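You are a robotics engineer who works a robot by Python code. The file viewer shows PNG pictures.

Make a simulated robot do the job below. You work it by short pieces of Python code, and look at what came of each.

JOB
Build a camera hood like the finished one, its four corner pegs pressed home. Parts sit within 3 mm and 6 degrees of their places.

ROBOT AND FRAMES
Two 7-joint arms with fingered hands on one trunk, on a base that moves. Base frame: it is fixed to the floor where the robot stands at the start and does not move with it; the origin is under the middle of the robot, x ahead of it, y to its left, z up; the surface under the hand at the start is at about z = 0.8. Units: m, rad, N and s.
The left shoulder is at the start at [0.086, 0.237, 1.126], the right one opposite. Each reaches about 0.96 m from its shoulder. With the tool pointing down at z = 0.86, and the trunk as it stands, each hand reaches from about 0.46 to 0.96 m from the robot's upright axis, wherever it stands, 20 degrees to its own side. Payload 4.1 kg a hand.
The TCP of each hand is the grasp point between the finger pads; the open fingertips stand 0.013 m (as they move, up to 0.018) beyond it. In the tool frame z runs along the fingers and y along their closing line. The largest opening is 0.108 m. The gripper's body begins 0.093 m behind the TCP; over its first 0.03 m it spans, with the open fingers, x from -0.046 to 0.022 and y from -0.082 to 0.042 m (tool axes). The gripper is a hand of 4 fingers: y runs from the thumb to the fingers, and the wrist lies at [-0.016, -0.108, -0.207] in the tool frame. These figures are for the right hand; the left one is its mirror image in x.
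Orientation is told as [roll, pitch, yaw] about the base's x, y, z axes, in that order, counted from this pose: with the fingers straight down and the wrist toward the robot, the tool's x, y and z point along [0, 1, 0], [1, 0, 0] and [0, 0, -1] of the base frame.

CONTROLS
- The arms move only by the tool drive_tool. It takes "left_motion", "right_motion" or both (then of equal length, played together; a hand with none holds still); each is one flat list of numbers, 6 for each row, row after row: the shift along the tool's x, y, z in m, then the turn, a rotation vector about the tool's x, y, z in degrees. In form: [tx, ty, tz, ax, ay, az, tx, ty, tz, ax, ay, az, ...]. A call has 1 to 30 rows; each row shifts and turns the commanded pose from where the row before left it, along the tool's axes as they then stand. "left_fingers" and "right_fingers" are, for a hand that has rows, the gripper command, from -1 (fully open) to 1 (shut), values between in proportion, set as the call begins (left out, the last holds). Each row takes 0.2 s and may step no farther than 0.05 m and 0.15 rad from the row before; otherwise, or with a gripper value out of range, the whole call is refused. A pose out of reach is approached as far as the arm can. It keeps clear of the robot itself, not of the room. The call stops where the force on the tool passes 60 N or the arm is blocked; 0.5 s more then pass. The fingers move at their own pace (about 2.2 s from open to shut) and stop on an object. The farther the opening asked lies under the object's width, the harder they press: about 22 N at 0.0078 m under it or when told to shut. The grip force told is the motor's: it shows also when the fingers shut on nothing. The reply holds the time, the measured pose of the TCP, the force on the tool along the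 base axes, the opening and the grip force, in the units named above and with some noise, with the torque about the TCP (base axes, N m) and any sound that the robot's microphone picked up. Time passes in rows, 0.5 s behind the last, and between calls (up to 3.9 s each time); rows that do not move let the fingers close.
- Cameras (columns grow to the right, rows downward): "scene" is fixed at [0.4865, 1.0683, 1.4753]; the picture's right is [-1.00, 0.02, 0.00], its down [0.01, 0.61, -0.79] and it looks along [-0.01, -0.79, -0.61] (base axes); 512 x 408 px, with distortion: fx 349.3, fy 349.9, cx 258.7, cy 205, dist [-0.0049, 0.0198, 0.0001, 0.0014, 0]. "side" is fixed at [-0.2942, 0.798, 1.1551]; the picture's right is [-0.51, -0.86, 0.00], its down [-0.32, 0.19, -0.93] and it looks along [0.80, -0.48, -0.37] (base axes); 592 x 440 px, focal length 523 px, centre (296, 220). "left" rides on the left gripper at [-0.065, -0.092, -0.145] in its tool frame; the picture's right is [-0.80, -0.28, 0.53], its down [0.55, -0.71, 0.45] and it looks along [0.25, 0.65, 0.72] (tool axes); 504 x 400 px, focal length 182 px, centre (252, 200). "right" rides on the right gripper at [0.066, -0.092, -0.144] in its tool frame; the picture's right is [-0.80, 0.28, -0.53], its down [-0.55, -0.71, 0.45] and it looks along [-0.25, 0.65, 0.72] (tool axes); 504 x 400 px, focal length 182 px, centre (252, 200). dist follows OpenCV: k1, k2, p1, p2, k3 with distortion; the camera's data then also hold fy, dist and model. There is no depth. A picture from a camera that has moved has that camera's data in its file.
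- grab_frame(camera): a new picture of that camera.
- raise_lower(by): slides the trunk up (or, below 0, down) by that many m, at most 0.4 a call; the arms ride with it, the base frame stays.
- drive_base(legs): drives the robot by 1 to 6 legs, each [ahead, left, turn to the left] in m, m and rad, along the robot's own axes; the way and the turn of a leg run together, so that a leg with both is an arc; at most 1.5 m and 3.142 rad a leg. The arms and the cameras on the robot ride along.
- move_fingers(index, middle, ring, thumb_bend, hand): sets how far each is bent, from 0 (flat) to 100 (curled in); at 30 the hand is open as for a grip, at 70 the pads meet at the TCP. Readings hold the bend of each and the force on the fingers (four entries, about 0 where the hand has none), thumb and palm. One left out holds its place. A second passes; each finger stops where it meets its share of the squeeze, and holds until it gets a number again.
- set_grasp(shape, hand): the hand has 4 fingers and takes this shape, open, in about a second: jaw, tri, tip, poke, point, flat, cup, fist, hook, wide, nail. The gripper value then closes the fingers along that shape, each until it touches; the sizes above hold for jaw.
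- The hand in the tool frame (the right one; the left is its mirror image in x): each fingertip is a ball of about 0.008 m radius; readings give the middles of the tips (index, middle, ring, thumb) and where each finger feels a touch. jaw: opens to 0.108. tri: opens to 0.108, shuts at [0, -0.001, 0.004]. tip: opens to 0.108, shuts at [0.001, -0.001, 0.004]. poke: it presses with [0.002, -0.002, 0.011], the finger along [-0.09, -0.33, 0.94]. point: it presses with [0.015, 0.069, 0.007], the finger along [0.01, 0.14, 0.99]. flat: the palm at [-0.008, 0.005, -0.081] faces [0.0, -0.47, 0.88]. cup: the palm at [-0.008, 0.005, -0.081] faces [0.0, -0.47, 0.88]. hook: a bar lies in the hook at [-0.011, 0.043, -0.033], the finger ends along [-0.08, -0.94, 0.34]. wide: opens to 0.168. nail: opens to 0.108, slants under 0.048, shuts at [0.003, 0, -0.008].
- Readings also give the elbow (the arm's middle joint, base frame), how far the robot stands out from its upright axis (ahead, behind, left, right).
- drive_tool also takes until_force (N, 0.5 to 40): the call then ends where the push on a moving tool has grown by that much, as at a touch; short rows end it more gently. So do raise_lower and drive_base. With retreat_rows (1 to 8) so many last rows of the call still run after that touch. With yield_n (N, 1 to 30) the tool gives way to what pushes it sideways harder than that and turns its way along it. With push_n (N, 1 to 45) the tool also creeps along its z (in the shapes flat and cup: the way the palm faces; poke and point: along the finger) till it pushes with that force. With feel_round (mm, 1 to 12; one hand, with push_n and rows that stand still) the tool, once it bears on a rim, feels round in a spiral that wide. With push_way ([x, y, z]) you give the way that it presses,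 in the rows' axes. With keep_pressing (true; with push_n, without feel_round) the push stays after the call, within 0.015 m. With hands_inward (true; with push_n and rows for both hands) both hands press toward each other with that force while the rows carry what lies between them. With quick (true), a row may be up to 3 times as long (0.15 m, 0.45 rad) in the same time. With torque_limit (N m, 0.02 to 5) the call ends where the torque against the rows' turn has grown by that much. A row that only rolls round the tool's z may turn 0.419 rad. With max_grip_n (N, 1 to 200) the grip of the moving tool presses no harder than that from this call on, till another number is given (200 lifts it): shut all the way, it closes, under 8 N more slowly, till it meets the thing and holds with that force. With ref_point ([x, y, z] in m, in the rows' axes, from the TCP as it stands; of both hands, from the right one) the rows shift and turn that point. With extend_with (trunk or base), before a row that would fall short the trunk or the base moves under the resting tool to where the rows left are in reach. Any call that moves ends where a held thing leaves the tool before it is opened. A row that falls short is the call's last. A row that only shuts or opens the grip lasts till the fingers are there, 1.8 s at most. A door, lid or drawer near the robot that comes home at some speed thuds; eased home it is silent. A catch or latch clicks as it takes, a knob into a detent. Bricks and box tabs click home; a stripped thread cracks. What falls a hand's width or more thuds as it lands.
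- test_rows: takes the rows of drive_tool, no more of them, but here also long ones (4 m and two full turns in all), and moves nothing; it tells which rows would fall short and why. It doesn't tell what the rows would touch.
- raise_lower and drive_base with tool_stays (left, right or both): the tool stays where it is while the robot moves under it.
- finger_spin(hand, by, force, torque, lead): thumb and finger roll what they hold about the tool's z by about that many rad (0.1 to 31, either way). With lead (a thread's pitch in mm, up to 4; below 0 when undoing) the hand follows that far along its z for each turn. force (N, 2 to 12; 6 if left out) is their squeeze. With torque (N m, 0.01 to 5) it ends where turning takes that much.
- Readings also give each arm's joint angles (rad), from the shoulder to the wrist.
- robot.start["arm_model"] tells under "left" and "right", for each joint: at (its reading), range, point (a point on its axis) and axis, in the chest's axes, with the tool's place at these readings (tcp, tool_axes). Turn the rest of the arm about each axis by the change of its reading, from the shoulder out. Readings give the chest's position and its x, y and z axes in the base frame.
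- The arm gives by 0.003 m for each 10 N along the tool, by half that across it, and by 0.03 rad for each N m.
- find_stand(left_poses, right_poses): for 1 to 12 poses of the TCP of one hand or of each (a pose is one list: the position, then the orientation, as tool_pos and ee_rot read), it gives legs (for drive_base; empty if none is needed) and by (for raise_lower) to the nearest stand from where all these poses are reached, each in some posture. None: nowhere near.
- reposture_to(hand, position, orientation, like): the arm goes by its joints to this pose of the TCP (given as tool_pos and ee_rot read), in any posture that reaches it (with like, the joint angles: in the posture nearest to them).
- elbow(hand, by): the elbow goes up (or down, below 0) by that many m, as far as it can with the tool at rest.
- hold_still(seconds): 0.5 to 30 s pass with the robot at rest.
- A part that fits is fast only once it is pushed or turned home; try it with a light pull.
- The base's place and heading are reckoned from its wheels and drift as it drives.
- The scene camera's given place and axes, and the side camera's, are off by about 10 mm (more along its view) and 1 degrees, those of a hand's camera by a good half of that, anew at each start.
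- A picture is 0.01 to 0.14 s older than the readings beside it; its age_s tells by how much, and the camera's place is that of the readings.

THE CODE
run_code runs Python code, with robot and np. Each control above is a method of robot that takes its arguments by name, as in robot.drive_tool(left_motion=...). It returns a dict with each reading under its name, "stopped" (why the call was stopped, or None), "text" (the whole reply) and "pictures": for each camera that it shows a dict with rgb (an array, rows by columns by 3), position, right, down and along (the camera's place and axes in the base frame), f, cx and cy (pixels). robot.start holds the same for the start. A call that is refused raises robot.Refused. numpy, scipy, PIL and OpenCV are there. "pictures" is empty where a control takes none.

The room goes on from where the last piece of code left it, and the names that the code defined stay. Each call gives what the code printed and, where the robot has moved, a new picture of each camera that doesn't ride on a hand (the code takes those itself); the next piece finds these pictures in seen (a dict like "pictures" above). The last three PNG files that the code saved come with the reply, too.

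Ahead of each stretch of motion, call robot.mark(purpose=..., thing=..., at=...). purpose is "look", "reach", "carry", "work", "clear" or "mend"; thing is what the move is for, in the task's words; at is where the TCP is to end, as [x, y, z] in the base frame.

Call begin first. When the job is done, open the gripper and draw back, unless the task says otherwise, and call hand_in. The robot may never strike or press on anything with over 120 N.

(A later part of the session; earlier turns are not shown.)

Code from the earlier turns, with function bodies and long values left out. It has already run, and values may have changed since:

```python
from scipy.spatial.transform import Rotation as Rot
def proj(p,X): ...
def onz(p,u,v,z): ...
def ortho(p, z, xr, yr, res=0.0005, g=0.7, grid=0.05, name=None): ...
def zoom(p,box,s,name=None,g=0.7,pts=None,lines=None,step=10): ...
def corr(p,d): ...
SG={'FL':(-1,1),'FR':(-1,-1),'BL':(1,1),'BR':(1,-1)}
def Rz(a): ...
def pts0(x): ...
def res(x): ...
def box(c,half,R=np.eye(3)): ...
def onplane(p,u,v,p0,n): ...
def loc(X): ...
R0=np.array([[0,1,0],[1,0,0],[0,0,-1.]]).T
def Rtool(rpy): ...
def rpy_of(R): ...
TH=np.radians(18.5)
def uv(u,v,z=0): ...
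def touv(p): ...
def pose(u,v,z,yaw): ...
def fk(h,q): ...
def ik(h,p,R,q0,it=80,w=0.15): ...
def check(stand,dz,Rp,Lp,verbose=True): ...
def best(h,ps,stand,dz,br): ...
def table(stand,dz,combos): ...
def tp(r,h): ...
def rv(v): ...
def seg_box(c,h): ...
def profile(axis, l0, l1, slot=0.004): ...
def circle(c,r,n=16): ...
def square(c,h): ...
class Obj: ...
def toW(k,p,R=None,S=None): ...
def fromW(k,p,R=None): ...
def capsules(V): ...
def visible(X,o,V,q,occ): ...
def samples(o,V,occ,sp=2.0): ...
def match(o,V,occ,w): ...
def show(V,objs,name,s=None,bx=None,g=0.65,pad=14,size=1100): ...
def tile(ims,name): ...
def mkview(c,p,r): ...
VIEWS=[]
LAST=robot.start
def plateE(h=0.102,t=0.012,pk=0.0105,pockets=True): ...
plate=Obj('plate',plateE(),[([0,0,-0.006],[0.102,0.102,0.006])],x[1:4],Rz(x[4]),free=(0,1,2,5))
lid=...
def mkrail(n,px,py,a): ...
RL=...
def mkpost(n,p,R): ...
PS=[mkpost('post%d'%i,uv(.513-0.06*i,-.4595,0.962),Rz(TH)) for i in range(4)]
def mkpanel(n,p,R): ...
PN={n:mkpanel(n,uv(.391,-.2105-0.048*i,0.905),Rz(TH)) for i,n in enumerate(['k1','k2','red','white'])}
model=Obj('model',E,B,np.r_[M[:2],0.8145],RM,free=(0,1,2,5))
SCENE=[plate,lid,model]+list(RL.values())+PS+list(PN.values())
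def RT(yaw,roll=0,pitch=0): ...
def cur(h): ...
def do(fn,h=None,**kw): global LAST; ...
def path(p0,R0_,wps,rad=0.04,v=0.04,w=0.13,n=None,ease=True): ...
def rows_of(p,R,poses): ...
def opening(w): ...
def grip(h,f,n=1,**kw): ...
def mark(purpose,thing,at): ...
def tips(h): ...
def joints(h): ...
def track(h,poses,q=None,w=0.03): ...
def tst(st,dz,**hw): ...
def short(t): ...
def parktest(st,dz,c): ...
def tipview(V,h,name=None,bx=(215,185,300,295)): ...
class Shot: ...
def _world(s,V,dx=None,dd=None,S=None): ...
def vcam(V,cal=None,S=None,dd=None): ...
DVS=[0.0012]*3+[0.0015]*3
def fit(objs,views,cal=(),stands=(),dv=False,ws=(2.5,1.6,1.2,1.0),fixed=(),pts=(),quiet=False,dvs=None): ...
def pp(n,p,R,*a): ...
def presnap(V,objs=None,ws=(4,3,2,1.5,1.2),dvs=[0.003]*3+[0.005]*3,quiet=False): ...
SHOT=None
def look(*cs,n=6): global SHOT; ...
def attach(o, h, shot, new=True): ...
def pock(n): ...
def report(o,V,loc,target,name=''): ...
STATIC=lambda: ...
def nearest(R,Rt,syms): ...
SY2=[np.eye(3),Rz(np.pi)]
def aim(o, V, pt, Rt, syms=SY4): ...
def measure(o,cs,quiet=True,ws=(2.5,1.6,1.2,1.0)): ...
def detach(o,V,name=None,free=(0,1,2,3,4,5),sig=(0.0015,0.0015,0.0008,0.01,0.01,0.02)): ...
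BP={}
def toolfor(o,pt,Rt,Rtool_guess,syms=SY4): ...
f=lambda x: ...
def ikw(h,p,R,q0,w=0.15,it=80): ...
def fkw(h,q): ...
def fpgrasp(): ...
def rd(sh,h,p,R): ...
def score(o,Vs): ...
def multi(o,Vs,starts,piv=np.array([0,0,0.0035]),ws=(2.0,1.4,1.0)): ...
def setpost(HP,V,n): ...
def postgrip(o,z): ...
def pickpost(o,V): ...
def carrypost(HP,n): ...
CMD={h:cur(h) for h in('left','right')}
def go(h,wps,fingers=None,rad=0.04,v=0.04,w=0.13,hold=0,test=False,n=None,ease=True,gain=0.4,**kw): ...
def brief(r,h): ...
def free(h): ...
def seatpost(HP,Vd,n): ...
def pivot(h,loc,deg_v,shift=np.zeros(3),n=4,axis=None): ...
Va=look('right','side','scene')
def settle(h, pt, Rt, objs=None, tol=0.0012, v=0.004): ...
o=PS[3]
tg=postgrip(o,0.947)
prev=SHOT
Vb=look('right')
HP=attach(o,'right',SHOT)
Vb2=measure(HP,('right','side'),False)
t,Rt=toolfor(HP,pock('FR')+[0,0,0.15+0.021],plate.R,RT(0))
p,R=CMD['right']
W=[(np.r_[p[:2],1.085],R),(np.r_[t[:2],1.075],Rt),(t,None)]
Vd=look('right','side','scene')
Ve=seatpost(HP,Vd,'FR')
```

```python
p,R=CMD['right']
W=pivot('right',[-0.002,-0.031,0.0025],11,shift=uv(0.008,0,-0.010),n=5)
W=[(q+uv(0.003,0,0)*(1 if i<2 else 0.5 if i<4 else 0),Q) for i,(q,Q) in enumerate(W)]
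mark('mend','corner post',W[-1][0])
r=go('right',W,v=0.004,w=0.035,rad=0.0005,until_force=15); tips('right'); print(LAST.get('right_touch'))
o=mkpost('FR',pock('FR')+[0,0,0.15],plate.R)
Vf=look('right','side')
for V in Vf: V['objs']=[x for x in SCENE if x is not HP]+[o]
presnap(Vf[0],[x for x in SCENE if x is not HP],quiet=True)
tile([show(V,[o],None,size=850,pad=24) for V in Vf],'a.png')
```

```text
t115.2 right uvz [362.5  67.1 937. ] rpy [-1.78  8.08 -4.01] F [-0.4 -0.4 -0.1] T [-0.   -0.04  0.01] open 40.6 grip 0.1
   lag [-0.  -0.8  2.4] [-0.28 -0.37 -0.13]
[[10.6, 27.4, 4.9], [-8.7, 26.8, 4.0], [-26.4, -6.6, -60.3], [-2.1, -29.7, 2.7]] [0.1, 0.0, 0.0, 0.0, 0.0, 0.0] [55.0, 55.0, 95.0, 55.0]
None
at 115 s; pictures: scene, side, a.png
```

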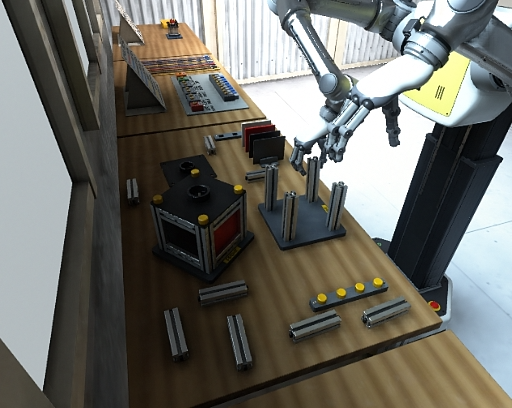

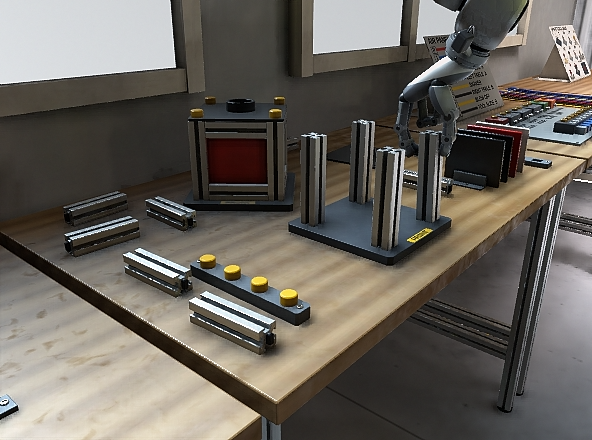

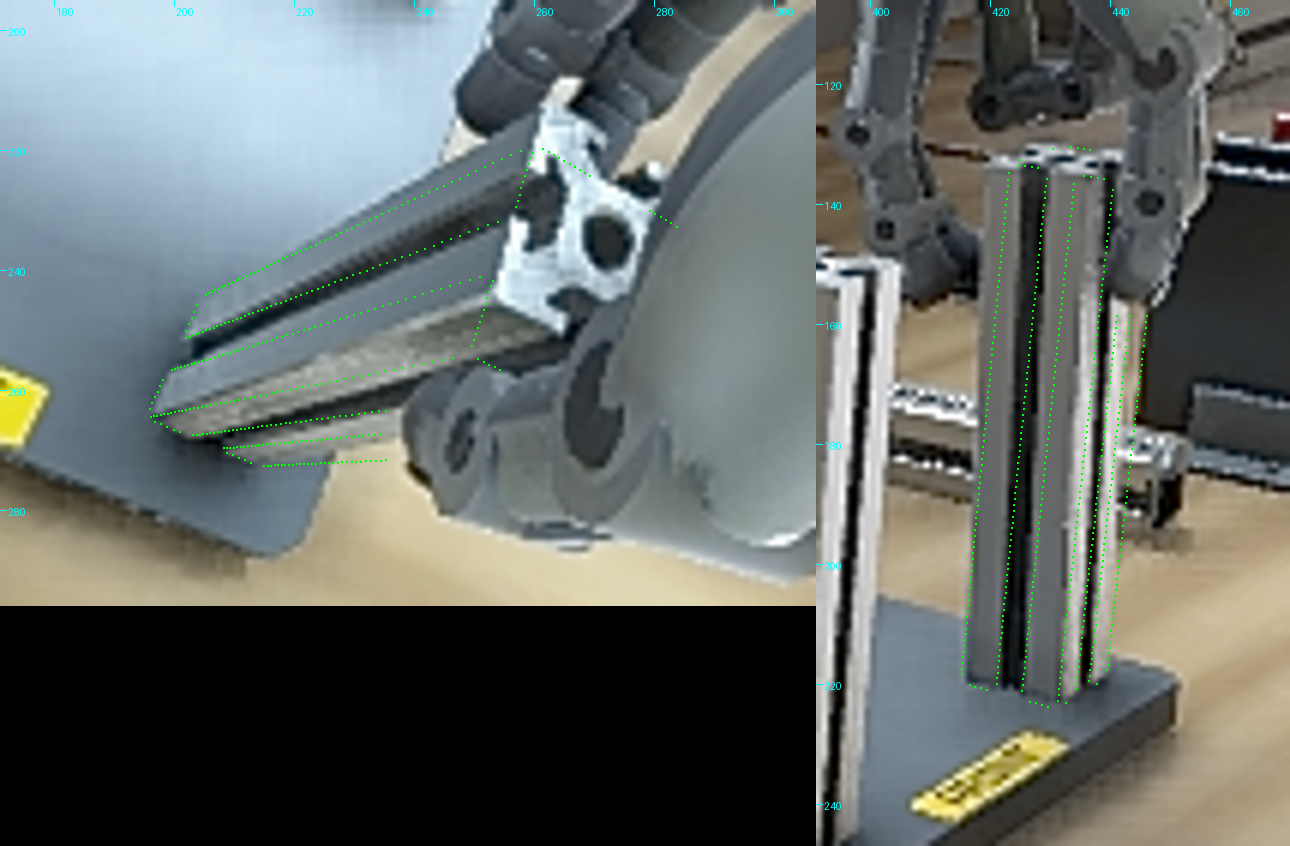

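```python
p,R=CMD['right']
mark('clear','corner post',p+uv(-0.011,0,0.07))
r=go('right',[(p+uv(-0.011,0,0.001),R)],v=0.004,fingers=opening(0.052)); tips('right')
assert free('right')
setpost(HP,Ve[0],'FR')
Vf=look('right','side','scene'); presnap(Vf[0],[x for x in SCENE if x is not BP['FR']],quiet=True)
fit(list(BP.values()),Vf,dv=True,fixed=[x for x in SCENE if x not in BP.values()])
# the shifted rail
V72=[V for V in VIEWS if abs(V['shot'].r['t']-72.3)<0.01]
qc=vcam(V72[2]); a=onz(qc,207.3,136,0.83); b=onz(qc,211.3,148.3,0.83); print(touv(a),touv(b))
print(touv(onz(vcam(V72[0]),65,214,0.83)))
ortho(vcam(V72[0]),0.83,(0.55,0.85),(-0.35,-0.05),0.0004,name='a.png')
ortho(qc,0.83,(0.55,0.85),(-0.35,-0.05),0.0004,name='b.png')
```

```text
t116.5 right uvz [351.2  67.8 937.8] rpy [-1.78  8.08 -4.01] F [-0.6 -0.2 -0.5] T [0.   0.   0.01] open 49.5 grip 0.2
   lag [-0.4  0.2  1.2] [-0.17 -0.22 -0.08]
[[9.7, 34.4, 5.1], [-9.2, 33.5, 4.9], [-26.4, -6.6, -60.3], [-2.1, -33.9, 2.9]] [0.0, 0.0, 0.1, 0.0, 0.0, 0.0] [51.0, 51.0, 95.0, 53.0]
rms px 0.38 n 8776
BL      uvz [488.4 210.7 965. ] rpy [ 0.   -0.31  1.26] sd [0.21 0.17 0.17 1.95 2.33 6.71]
BR      uvz [489.4  69.9 965. ] rpy [-0.03 -0.2  -0.07] sd [0.32 0.22 0.22 2.44 3.53 9.18]
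FL      uvz [348.5 209.5 965.1] rpy [ 0.08 -0.1   0.17] sd [0.12 0.14 0.17 1.43 1.2  3.95]
FR      uvz [349.2  69.3 964.8] rpy [-0.17 -0.06  0.62] sd [0.23 0.2  0.24 2.06 2.3  7.79]
 dl 116.5 right [-0.6  0.1 -0.5] [-0.2  0.2 -2. ] sd [0.1 0.1 0.1 0.3 0.5 0.3]
[ 0.5785 -0.4417  0.83  ] [ 0.5854 -0.3345  0.83  ]
[ 0.5799 -0.4427  0.83  ]
at 116 s; pictures: scene, side, a.png, b.png
```

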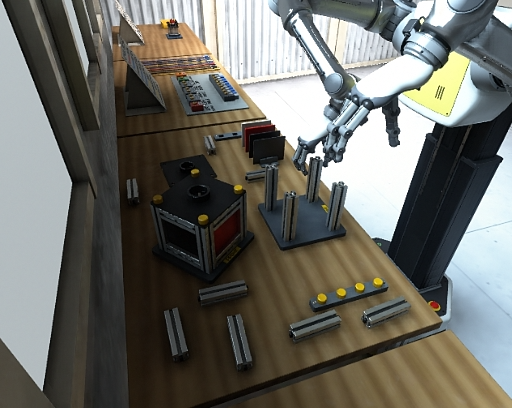

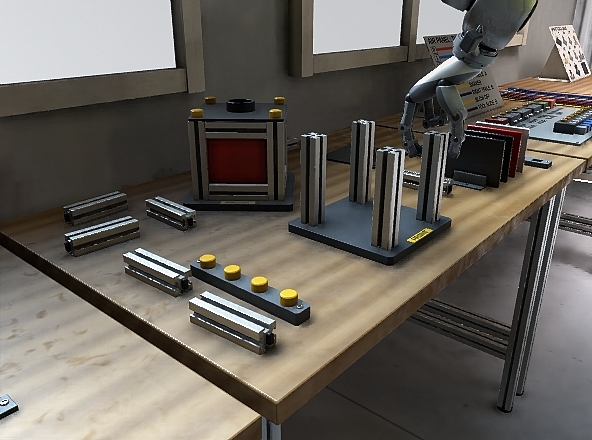

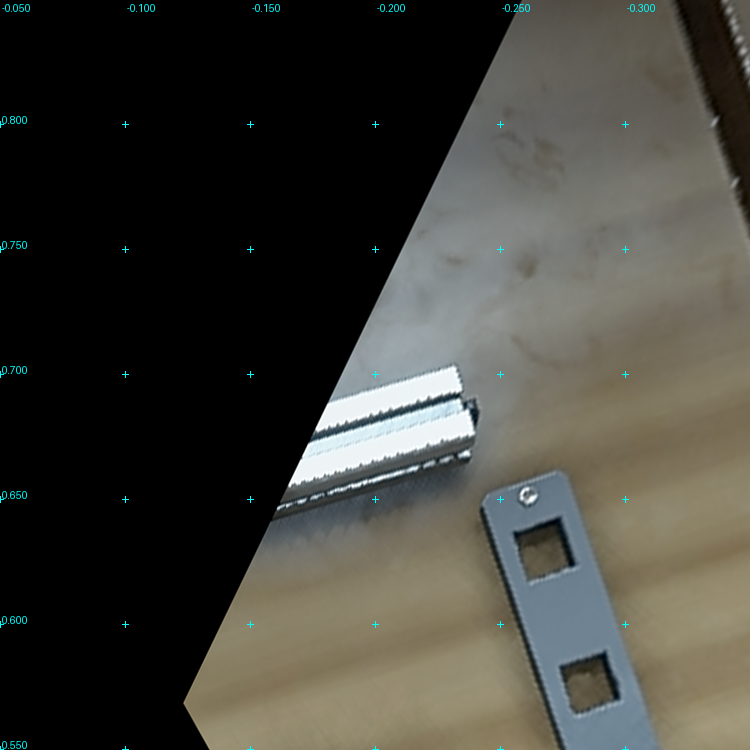

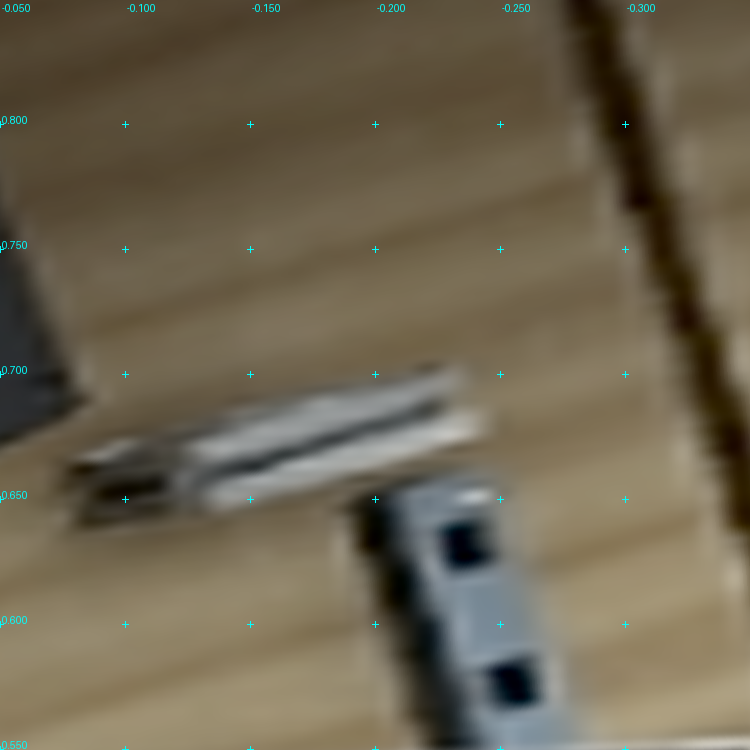

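```python
R7=RL['R7']=mkrail('R7',*uv(.5825,-.388)[:2],18.5+87); R7.p[2]=0.8145; SCENE.append(R7)
VV=[V for V in VIEWS if V['shot'].r['t'] in(72.3,98.2,57.9,116.5)]
for V in VV: V['objs']=[o for o in V['objs'] if o.name!='R7']+[R7]
fit([R7],VV,ws=(2.5,1.6,1.2,1))
def byt(t,c): return [V for V in VIEWS if abs(V['shot'].r['t']-t)<0.01 and V['cam']==c][-1]
def around(V,X,r=22,s=11,g=0.55,**kw):
    q=vcam(V); u,v=proj(q,np.array(X)[None])[0]; return zoom(q,(int(u-r),int(v-r),int(u+r),int(v+r)),s,g=g,**kw)
R7old=[o for o in byt(9.4,'right')['objs'] if o.name=='R7'][0]
e=lambda o,s:o.p+o.R@[s*0.056,0,0]
tile([around(byt(12.8,'right'),e(R7old,-1)),around(byt(52.7,'right'),e(R7old,1)),around(byt(55.8,'right'),e(RL['R6'],1))],'a.png')
tile([around(byt(4.1,'side'),e(RL['R5'],-1)),around(byt(4.1,'side'),e(RL['R4'],-1)),around(byt(57.9,'right'),e(RL['R6'],1))],'b.png')
show(byt(72.3,'right'),[R7],'c.png')
```

```text
rms px 0.45 n 1199
R7      uvz [ 581.5 -388.5  814.7] rpy [ 0.    0.   87.83] sd [0.07 0.11 0.12 1.8 ]
at 116 s; pictures: a.png, b.png, c.png
```

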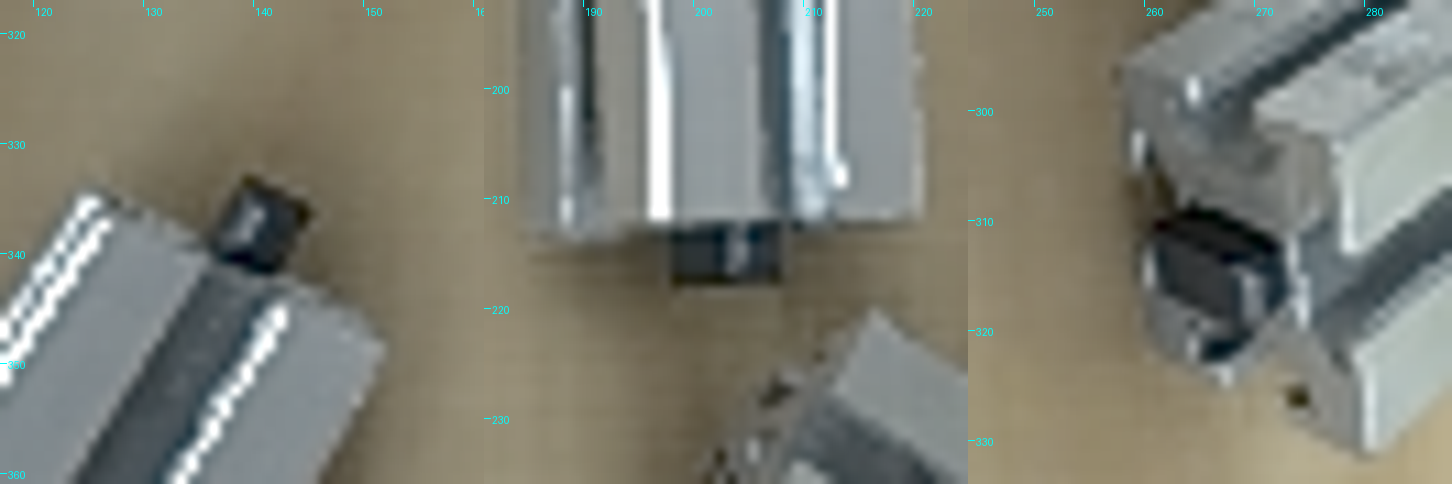

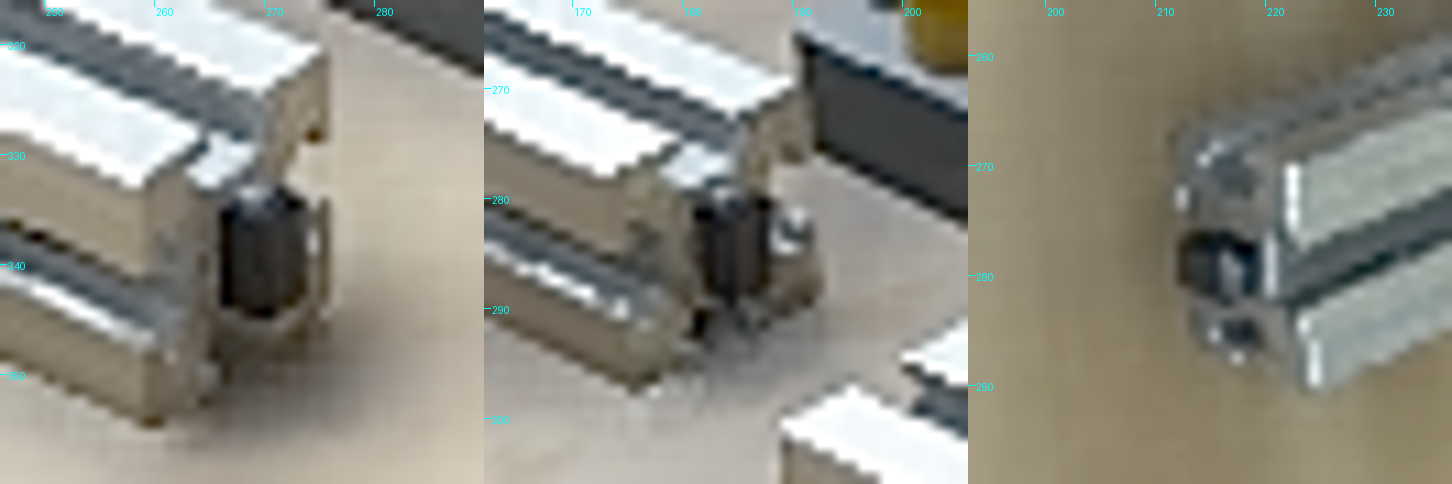

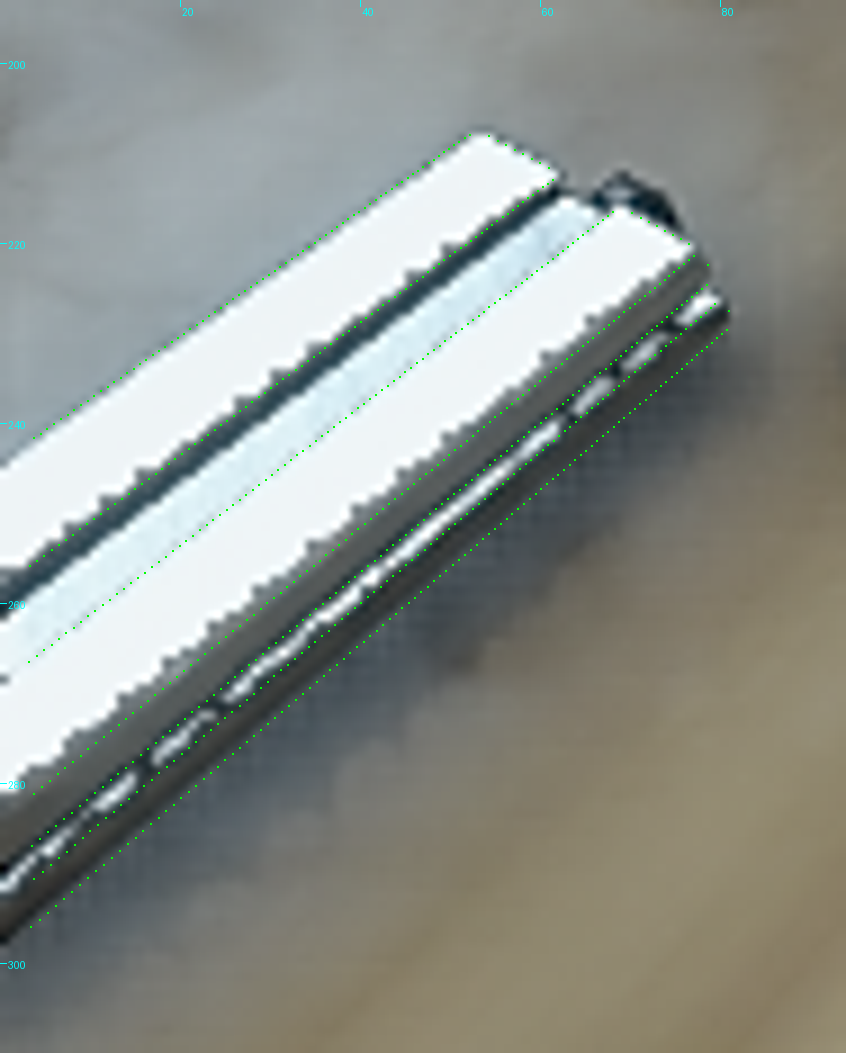

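```python
def railgrasp(o,h,yaw,dx=0.010):
    Rg=nearest(RT(yaw),o.R@Rz(np.pi/2)@R0,[np.eye(3),np.diag([-1,-1,1.])])
    m=1 if h=='right' else -1
    return o.p-Rg@[-m*dx,0.0005,0.0035+0.009],Rg
def lookat(h,o,cs=('side','scene'),name='a.png'):
    Va=look(h,*cs); presnap(Va[0],quiet=True)
    o.sig=(0.002,0.002,0.0005,0.1,0.1,0.05)
    fit([o],Va,dv=True,fixed=[x for x in SCENE if x is not o and not x.hand],ws=(2,1.4,1))
    show(Va[0],[o],name,pad=30); return Va
tg,Rg=railgrasp(R7,'right',0); mark('reach','front bottom rail',tg)
p,R=CMD['right']
W=[(p+uv(0,0,0.085),R),(uv(.57,-.33,1.0),Rg),(tg+[0,0,0.08],None),(tg+[0,0,0.028],None)]
assert go('right',W,rad=0.04,v=0.045,test=True)
go('right',W,rad=0.04,v=0.045,fingers=opening(0.046)); joints('right')
Va=lookat('right',R7)
```

```text
t120.3 right uvz [ 584.1 -379.6  853. ] rpy [ 0.11  0.23 -2.18] F [-0.  -0.6  0.1] T [-0.03  0.01  0.01] open 46.5 grip 0.0
   lag [ 2.8 -1.1 -2.2] [ 0.12  0.22 -0.01]
right q [ 1.374  1.196 -1.998  1.278 -1.656  0.295 -2.478] marg [1.59 1.37 0.57 1.24 1.21 1.71 0.52] elbow [ 0.233 -0.469  1.286] chest [-0.1234, 0.0101, 1.2461] [-0.1294, 0.0093, 0.334]
rms px 0.37 n 7005
R7      uvz [ 580.8 -389.1  814.5] rpy [ 0.    0.   87.41] sd [0.26 0.19 0.34 5.94]
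 dl 120.3 right [ 1.3 -1.  -0.7] [-0.5  1.6  0.3] sd [0.1 0.1 0.2 1.  1.  0.5]
at 120 s; pictures: scene, side, a.png
```

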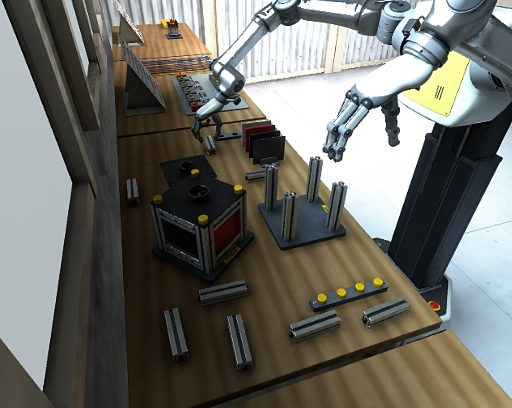

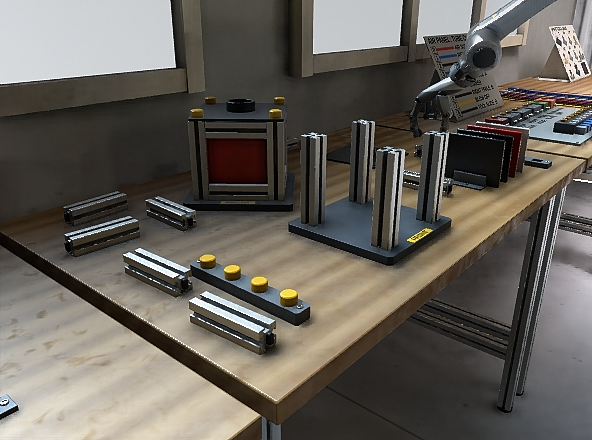

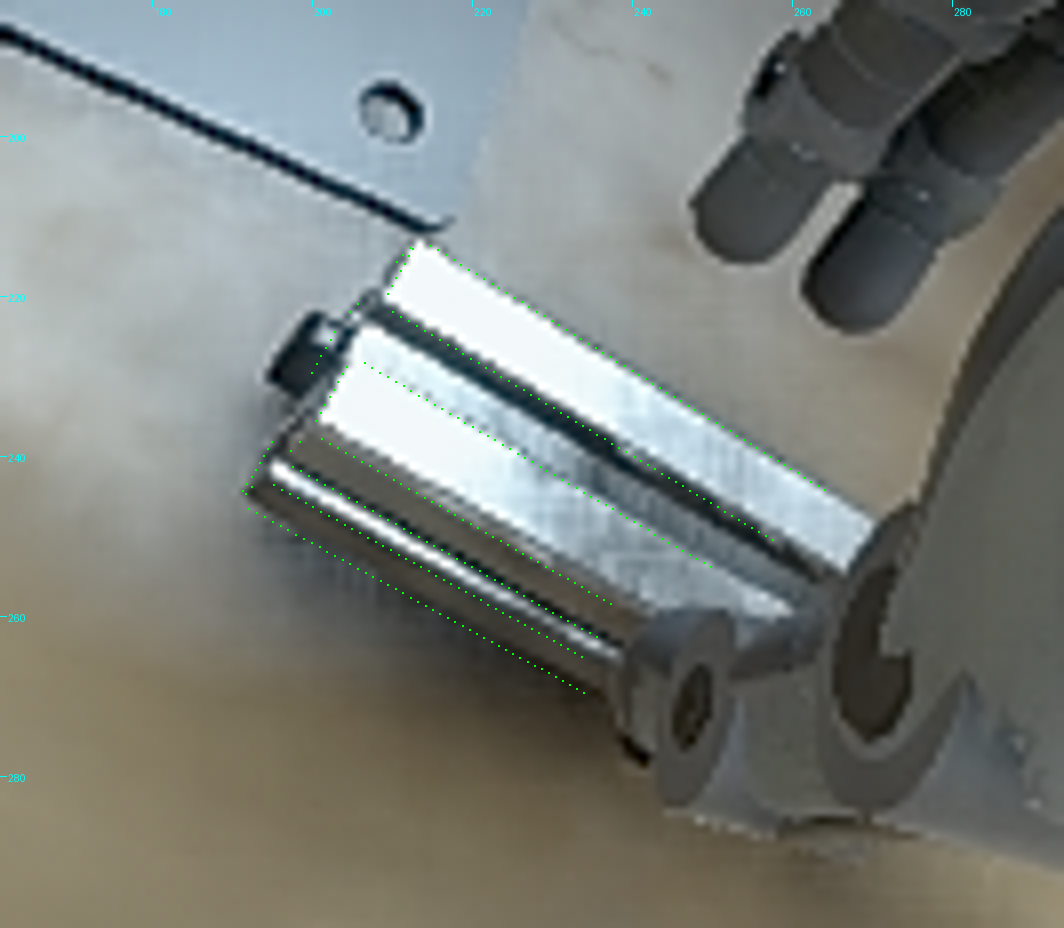

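```python
def profile(axis,l0,l1,slot=0.0041):
    def P3(a,b,l): return [a,b,l] if axis==2 else [l,a,b]
    E=[];H=0.015;C=0.0144
    for s in(-1,1):
        for t in(-1,1):
            for a,b in((C,C),(H,slot),(slot,H)): E.append([P3(s*a,t*b,l0),P3(s*a,t*b,l1)])
            for l in(l0,l1):
                E.append([P3(s*H,t*.0135,l),P3(s*H,t*slot,l)]);E.append([P3(s*.0135,t*H,l),P3(s*slot,t*H,l)])
    return E
def crossB(axis,c,hl):
    a,b=0.015,0.0132
    return [(np.array(c,float),np.array([a,b,hl] if axis==2 else [hl,a,b])),(np.array(c,float),np.array([b,a,hl] if axis==2 else [hl,b,a]))]
def upgrade(o):
    if o.name.startswith('R'): o.E=np.array(profile(0,-0.0545,0.0545)); o.B=crossB(0,[0,0,0],0.0545)+[(np.zeros(3),np.array([0.061,0.0033,0.007]))]
    elif o.name.startswith('post') or o.name in SG or o.name=='fallen': o.E=np.array(profile(2,-0.15,0)); o.B=crossB(2,[0,0,-0.075],0.075)
    elif o.name in PN: o.E=np.array(seg_box([0,0,-0.05],[0.061,0.003,0.05])); o.B=[(np.array([0,0,-0.05]),np.array([0.061,0.003,0.05]))]
for o in dict.fromkeys(sum([V['objs'] for V in VIEWS],[])+SCENE): upgrade(o)
fit([R7],Va,dv=True,fixed=[x for x in SCENE if x is not R7],ws=(1.6,1.2,1))
def pickrail(h,o,V,yaw,dx=0.010,force=12):
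    tg,Rg=railgrasp(o,h,yaw,dx); t,R=rd(V['shot'],h,tg,Rg)
    go(h,[(t+[0,0,0.012],R),(t,None)],v=0.011,rad=0.006)
    prev=SHOT; V2=look(h)[0]; SHOT.dl[h]=prev.dl[h].copy(); presnap(V2,quiet=True,ws=(2.5,1.6,1.2),dvs=[0.002]*6)
    t,R=SHOT.pose(h); e=tg-t; print('true err',np.round(touv(e)*1000,1))
    if abs(e[2])>0.0016 or np.linalg.norm(e)>0.0035: go(h,[(CMD[h][0]+e,CMD[h][1])],v=0.004)
    grip(h,1.0,max_grip_n=force); tips(h); print(LAST.get(h+'_touch'))
    prev=SHOT; Vb=look(h); SHOT.dl[h]=prev.dl[h].copy(); presnap(Vb[0],[x for x in SCENE if x is not o],quiet=True,dvs=DVS,ws=(2,1.4))
    H=attach(o,h,SHOT); H.sig=(0.0015,0.0025,0.001,0.03,0.03,0.03); Vb[0]['objs']=list(SCENE); fit([H],Vb,ws=(2.5,1.6,1.2)); show(Vb[0],[H],'a.png',pad=25); return H
HR=pickrail('right',R7,Va[0],0); print(HR.R)
```

```text
rms px 0.36 n 6980
R7      uvz [ 580.9 -388.6  814.8] rpy [ 0.    0.   87.81] sd [0.26 0.19 0.33 5.89]
 dl 120.3 right [ 1.1 -0.7 -0.8] [-0.5  1.  -1.4] sd [0.1 0.1 0.2 1.  1.  0.5]
t122.2 right uvz [ 579.2 -379.7  826.2] rpy [ 0.11  0.23 -2.18] F [-0.1 -0.1 -1. ] T [0.04 0.02 0.  ] open 46.5 grip 0.0
   lag [-0.5 -1.8 -1.9] [ 0.09  0.28 -0.07]
true err [-0.3  0.9  2.3]
t122.8 right uvz [ 579.2 -378.3  828.9] rpy [ 0.11  0.23 -2.18] F [-0.6  0.5  0.3] T [ 0.03 -0.   -0.04] open 46.5 grip 0.2
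   lag [-0.1 -0.6 -0.7] [ 0.06  0.17 -0.04]
t124.5 right uvz [ 579.1 -378.2  828.8] rpy [ 0.11  0.23 -2.18] F [1.3 0.2 0.6] T [ 0.02 -0.03 -0.01] open 25.1 grip 12.2
[[10.1, 18.1, 3.7], [-9.9, 19.6, 3.5], [-26.9, -6.8, -63.7], [-1.3, -23.1, 3.2]] [5.6, 4.9, 0.0, 0.0, 10.4, 0.0] [62.0, 62.0, 98.0, 58.0]
[[0.0103, 0.0125, 0.0039], [-0.0098, 0.0136, 0.004], None, [-0.001, -0.0172, 0.0031]]
rms px 0.69 n 137
R7 in hand [-11.1   0.3  13.4] sd [ 0.25  0.58  0.89 12.9  11.35  9.97]
[[ 0.9986  0.0328  0.0417]
 [ 0.034  -0.999  -0.0277]
 [ 0.0408  0.0291 -0.9987]]
at 125 s; pictures: scene, side, a.png
```

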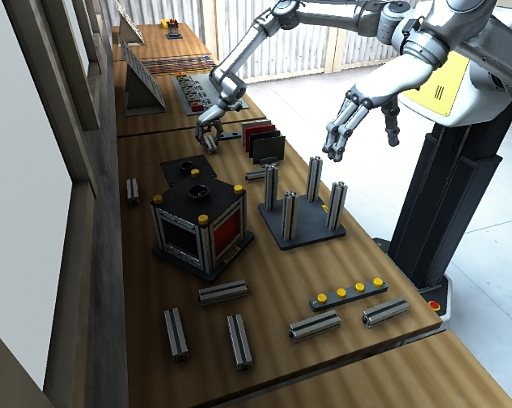

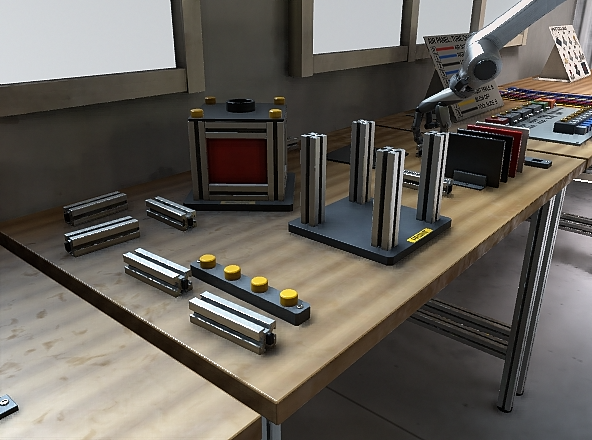

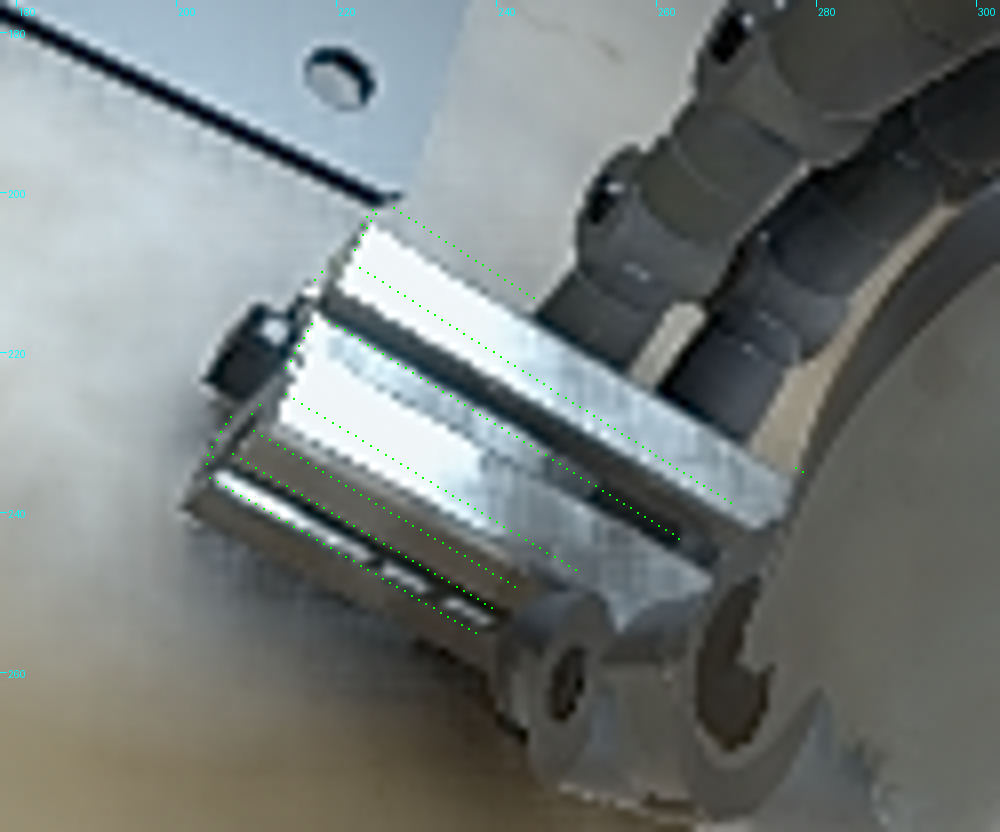

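```python
def regrasped(H,o,Vb,h):
    t,R=Vb[0]['shot'].pose(h); H.p=R.T@(o.p-t); H.R=R.T@o.R
    T=LAST.get(h+'_touch'); 
    if T and T[0] and T[1] and T[3]: H.p[1]=((T[0][1]+T[1][1])/2+T[3][1])/2
    H.sig=(0.001,0.0015,0.0005,0.01,0.01,0.04)
    multi(H,Vb,[(0,dy,0,0,0,a) for dy in(-1,0,1) for a in(-2,0,2)]); H.sig=(0.001,0.001,0.001,0.03,0.03,0.03)
Vb=[VIEWS[-1]]; regrasped(HR,R7,Vb,'right'); print(HR.R); show(Vb[0],[HR],'a.png',pad=25)
WALL=dict(front=('FL','FR'),back=('BL','BR'),left=('FL','BL'),right=('FR','BR'))
def wallpose(n,z):
    a,b=[BP[k].p for k in WALL[n]]; c=(a+b)/2; c[2]=z; e=b-a; return c,Rz(np.arctan2(e[1],e[0]))
def ztop(): return np.mean([o.p[2] for o in BP.values()])
print(ztop())
```

```text
scores [np.float64(49.8), np.float64(48.6), np.float64(45.8), np.float64(50.3), np.float64(48.5), np.float64(40.4), np.float64(50.1), np.float64(36.7), np.float64(32.6)]
in hand [-10.5  -2.2  13.1] turned [ 0.3   0.2  -1.77]
[[ 0.9995 -0.0321 -0.0029]
 [-0.0321 -0.9995 -0.0009]
 [-0.0029  0.001  -1.    ]]
0.964975520215903
at 125 s; pictures: a.png
```

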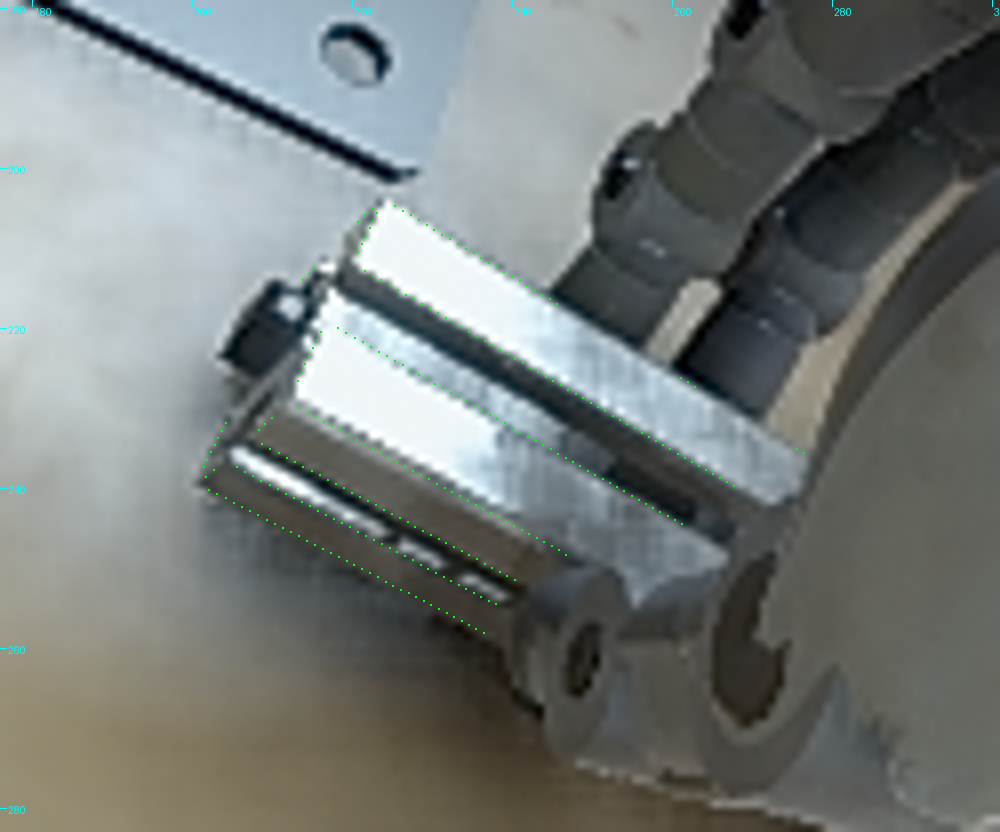

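```python
def railreport(H,V,n):
    p,R=H.world(V); c,Rw=wallpose(n,ztop()+0.015); Rw=nearest(R,Rw,SY2)
    if (Rz(-TH)@Rw)[0,0]+(Rz(-TH)@Rw)[1,0]<0: Rw=Rw@Rz(np.pi); R=R@Rz(np.pi)
    print(n,'ends (along,across,up) mm:',*[np.round(Rw.T@(p+R@[s*0.0545,0,0]-c-Rw@[s*0.0545,0,0])*1000,1) for s in(-1,1)],'roll %.1f'%np.degrees(Rot.from_matrix(Rw.T@R).as_rotvec()[0]))
def hovermeasure(H,n,cs,starts=((0,0,0,0,0,0),(0,0,0,0,1.5,0),(0,0,0,0,-1.5,0),(0,0,0,0,0,2),(0,0,0,0,0,-2))):
    prev=SHOT; Vd=look(*cs); h=H.hand
    if prev is not SHOT and np.linalg.norm(prev.tool[h][0]-SHOT.tool[h][0])<0.05: SHOT.dl[h]=prev.dl[h].copy()
    presnap(Vd[0],quiet=True)
    if starts: multi(H,Vd,starts)
    fit([H],Vd,dv=True,fixed=[x for x in SCENE if not x.hand],ws=(1.6,1.2,1.0))
    ps=[H]+[BP[k] for k in WALL[n]]; p,R=H.world(Vd[0]); ims=[]
    for V in Vd:
        U=proj(vcam(V),np.array([p+R@[a*0.09,0,b] for a in(-1,1) for b in(-0.05 if H.name[0]=='R' else -0.13,0.025)])); bx=(int(max(0,U[:,0].min()-12)),int(max(0,U[:,1].min()-12)),int(U[:,0].max()+12),int(U[:,1].max()+12))
        ims.append(show(V,ps,None,bx=bx,size=1000 if V is Vd[0] else 750))
    ims[0].save('a.png'); tile(ims[1:],'b.png'); return Vd
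fit(list(BP.values()),[V for V in VIEWS if V['shot'].r['t'] in(116.5,120.3)],dv=True,fixed=[plate,model,lid],ws=(1.2,1))
c,Rw=wallpose('front',ztop()+0.015+0.011); t,Rt=toolfor(HR,c,Rw,RT(0),SY2); p,R=CMD['right']
mark('carry','front bottom rail',t-[0,0,0.161])
W=[(p+[0,0,0.10],R),(uv(.5,-.2,1.035),None),(t+[0,0,0.035],Rt),(t,None)]
assert go('right',W,rad=0.05,v=0.04,test=True)
go('right',W,rad=0.05,v=0.04); tips('right'); joints('right')
Vd=hovermeasure(HR,'front',('right','side','scene')); railreport(HR,Vd[0],'front')
```

```text
rms px 0.36 n 9167
BL      uvz [488.5 210.5 964.9] rpy [-0.02 -0.18  0.86] sd [0.18 0.16 0.15 1.84 2.09 7.13]
BR      uvz [489.6  69.8 965.2] rpy [-0.05 -0.02  0.23] sd [0.25 0.21 0.19 2.34 2.94 8.91]
FL      uvz [348.5 209.  965.1] rpy [ 0.06 -0.1   0.25] sd [0.13 0.15 0.15 1.48 1.22 4.04]
FR      uvz [349.3  69.1 965. ] rpy [-0.16 -0.03  0.65] sd [0.21 0.19 0.2  1.96 2.08 7.31]
 dl 116.5 right [-0.2 -0.3 -0.6] [-0.9 -0.2 -0.5] sd [0.1 0.1 0.2 0.9 0.7 0.5]
 dl 120.3 right [ 1.3 -0.9 -0.9] [-0.2  0.6 -0.8] sd [0.3 0.2 0.4 1.3 1.3 1.1]
t129.8 right uvz [ 349.1  149.2 1004.8] rpy [-0.06  0.   -1.32] F [-0.4 -0.3 -0.7] T [ 0.01  0.02 -0.01] open 25.2 grip 12.2
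   lag [-2.4 -0.4  0.7] [ 0.11 -0.05  0.2 ]
[[10.5, 17.7, 4.5], [-8.6, 19.3, 4.1], [-27.0, -4.7, -71.5], [-1.3, -23.1, 3.2]] [5.6, 4.7, 0.1, 0.0, 9.9, 0.0] [62.0, 62.0, 100.0, 58.0]
right q [ 1.913  0.351 -1.663  1.925 -1.983  1.379 -1.031] marg [1.05 0.75 0.9  0.59 0.88 0.63 1.97] elbow [ 0.339 -0.128  1.394] chest [-0.1232, 0.0117, 1.2463] [-0.1294, 0.0093, 0.334]
scores [np.float64(120.5), np.float64(120.4), np.float64(119.0), np.float64(119.3), np.float64(120.0)]
in hand [-10.2  -2.2  13.6] turned [0.47 0.74 0.19]
rms px 0.36 n 8636
R7 in hand [-10.2  -2.3  13.7] sd [0.15 0.18 0.21 8.29 4.15 3.78]
 dl 129.8 right [-1.1  0.5  0.2] [ 0.  -2.7 -0.1] sd [0.1 0.1 0.1 0.3 0.5 0.3]
front ends (along,across,up) mm: [ 0.5  3.5 10.4] [ 0.5  3.5 12.2] roll 0.6
at 130 s; pictures: scene, side, a.png, b.png
```

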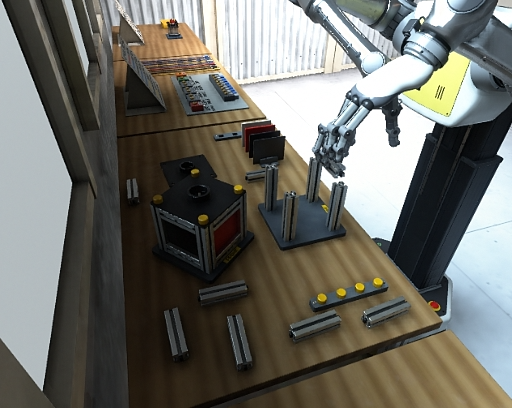

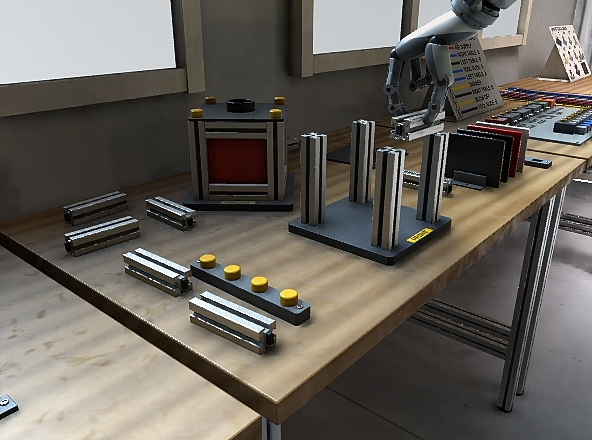

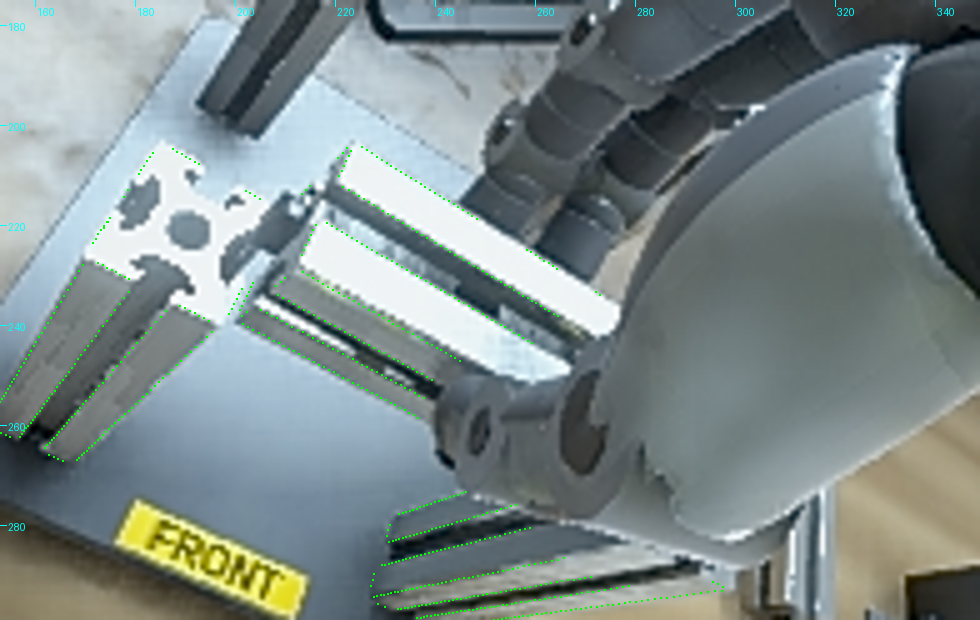

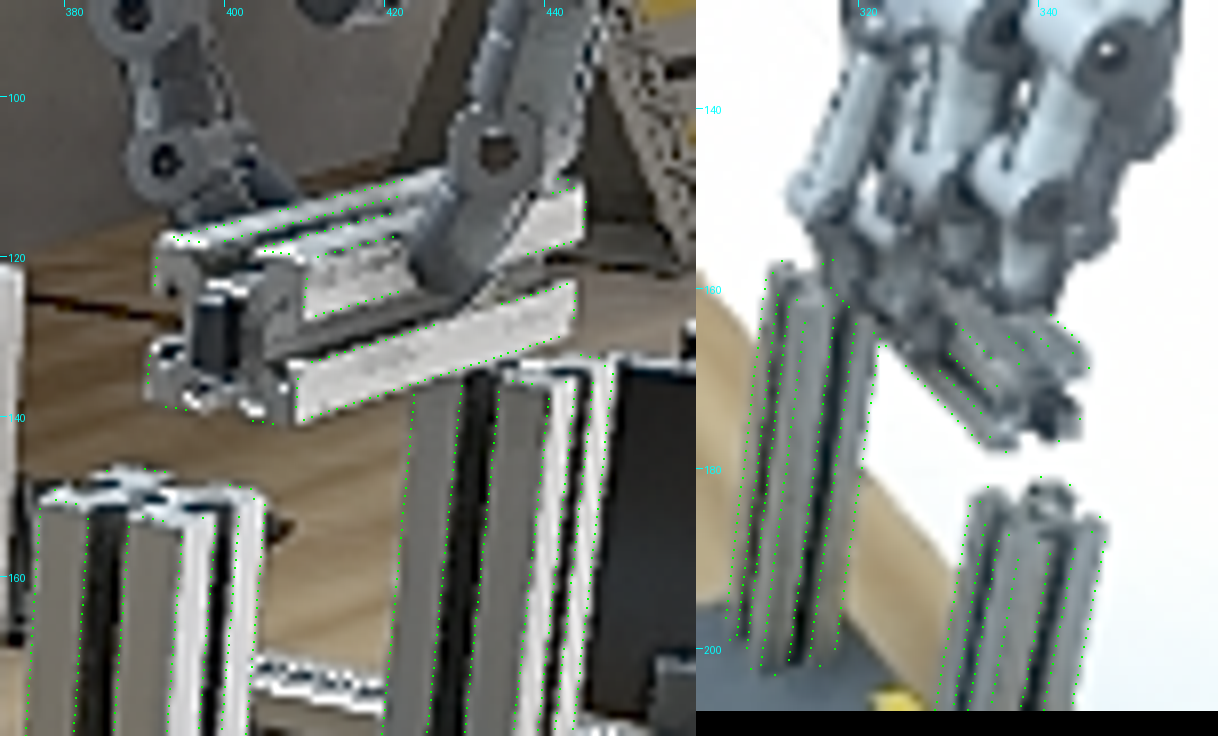

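```python
def railat(H,V,n,along,lo,hi,across=0,sgn=1):
    # bottom of the low end lo, of the other end hi (mm over the post tops); along: toward the high end
    c,Rw=wallpose(n,ztop()+0.015)
    if (Rz(-TH)@Rw)[0,0]+(Rz(-TH)@Rw)[1,0]<0: Rw=Rw@Rz(np.pi)
    c=c+Rw@[sgn*along/1000,across/1000,(lo+hi)/2000]
    return aim(H,V,c,Rw@rv([0,-sgn*(hi-lo)/109,0]),SY2)
def enter(H,V,n,sgn=1,depth=-22,f=3):
    W=[railat(H,V,n,*a,sgn=sgn) for a in((1.8,3,8),(1.8,-2.6,2.6),(-1.5,-2.6,2.6),(-1.5,-4.5,-4),(0,-6,-6),(0,depth,depth))]
    return go(H.hand,W,v=0.003,w=0.02,rad=0.0008,until_force=f)
r=enter(HR,Vd[0],'front'); tips('right')
Ve=hovermeasure(HR,'front',('right','side','scene'),starts=None); railreport(HR,Ve[0],'front')
```

```text
t133.3 right uvz [352.4 149.1 971.3] rpy [-1.03 -0.74 -1.32] F [ 0.   0.3 -1.6] T [ 0.01 -0.01 -0.02] open 25.2 grip 12.0
   lag [-0.   0.2 -0. ] [-0.03 -0.17 -0.01]
[[10.5, 17.7, 4.5], [-8.9, 17.9, 3.5], [-27.0, -4.7, -71.5], [-1.3, -23.1, 3.2]] [5.5, 4.8, 0.0, 0.0, 10.3, 0.1] [62.0, 62.0, 100.0, 58.0]
rms px 0.36 n 8676
R7 in hand [-10.1  -2.3  13.9] sd [0.19 0.2  0.23 9.04 5.5  4.7 ]
 dl 133.3 right [-0.7  0.2  0. ] [ 0.7 -2.   0.1] sd [0.1 0.1 0.1 0.2 0.5 0.2]
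front ends (along,across,up) mm: [ -0.1  -0.8 -22.7] [ -0.1  -0.2 -22.2] roll 1.3
at 133 s; pictures: scene, side, a.png, b.png
```

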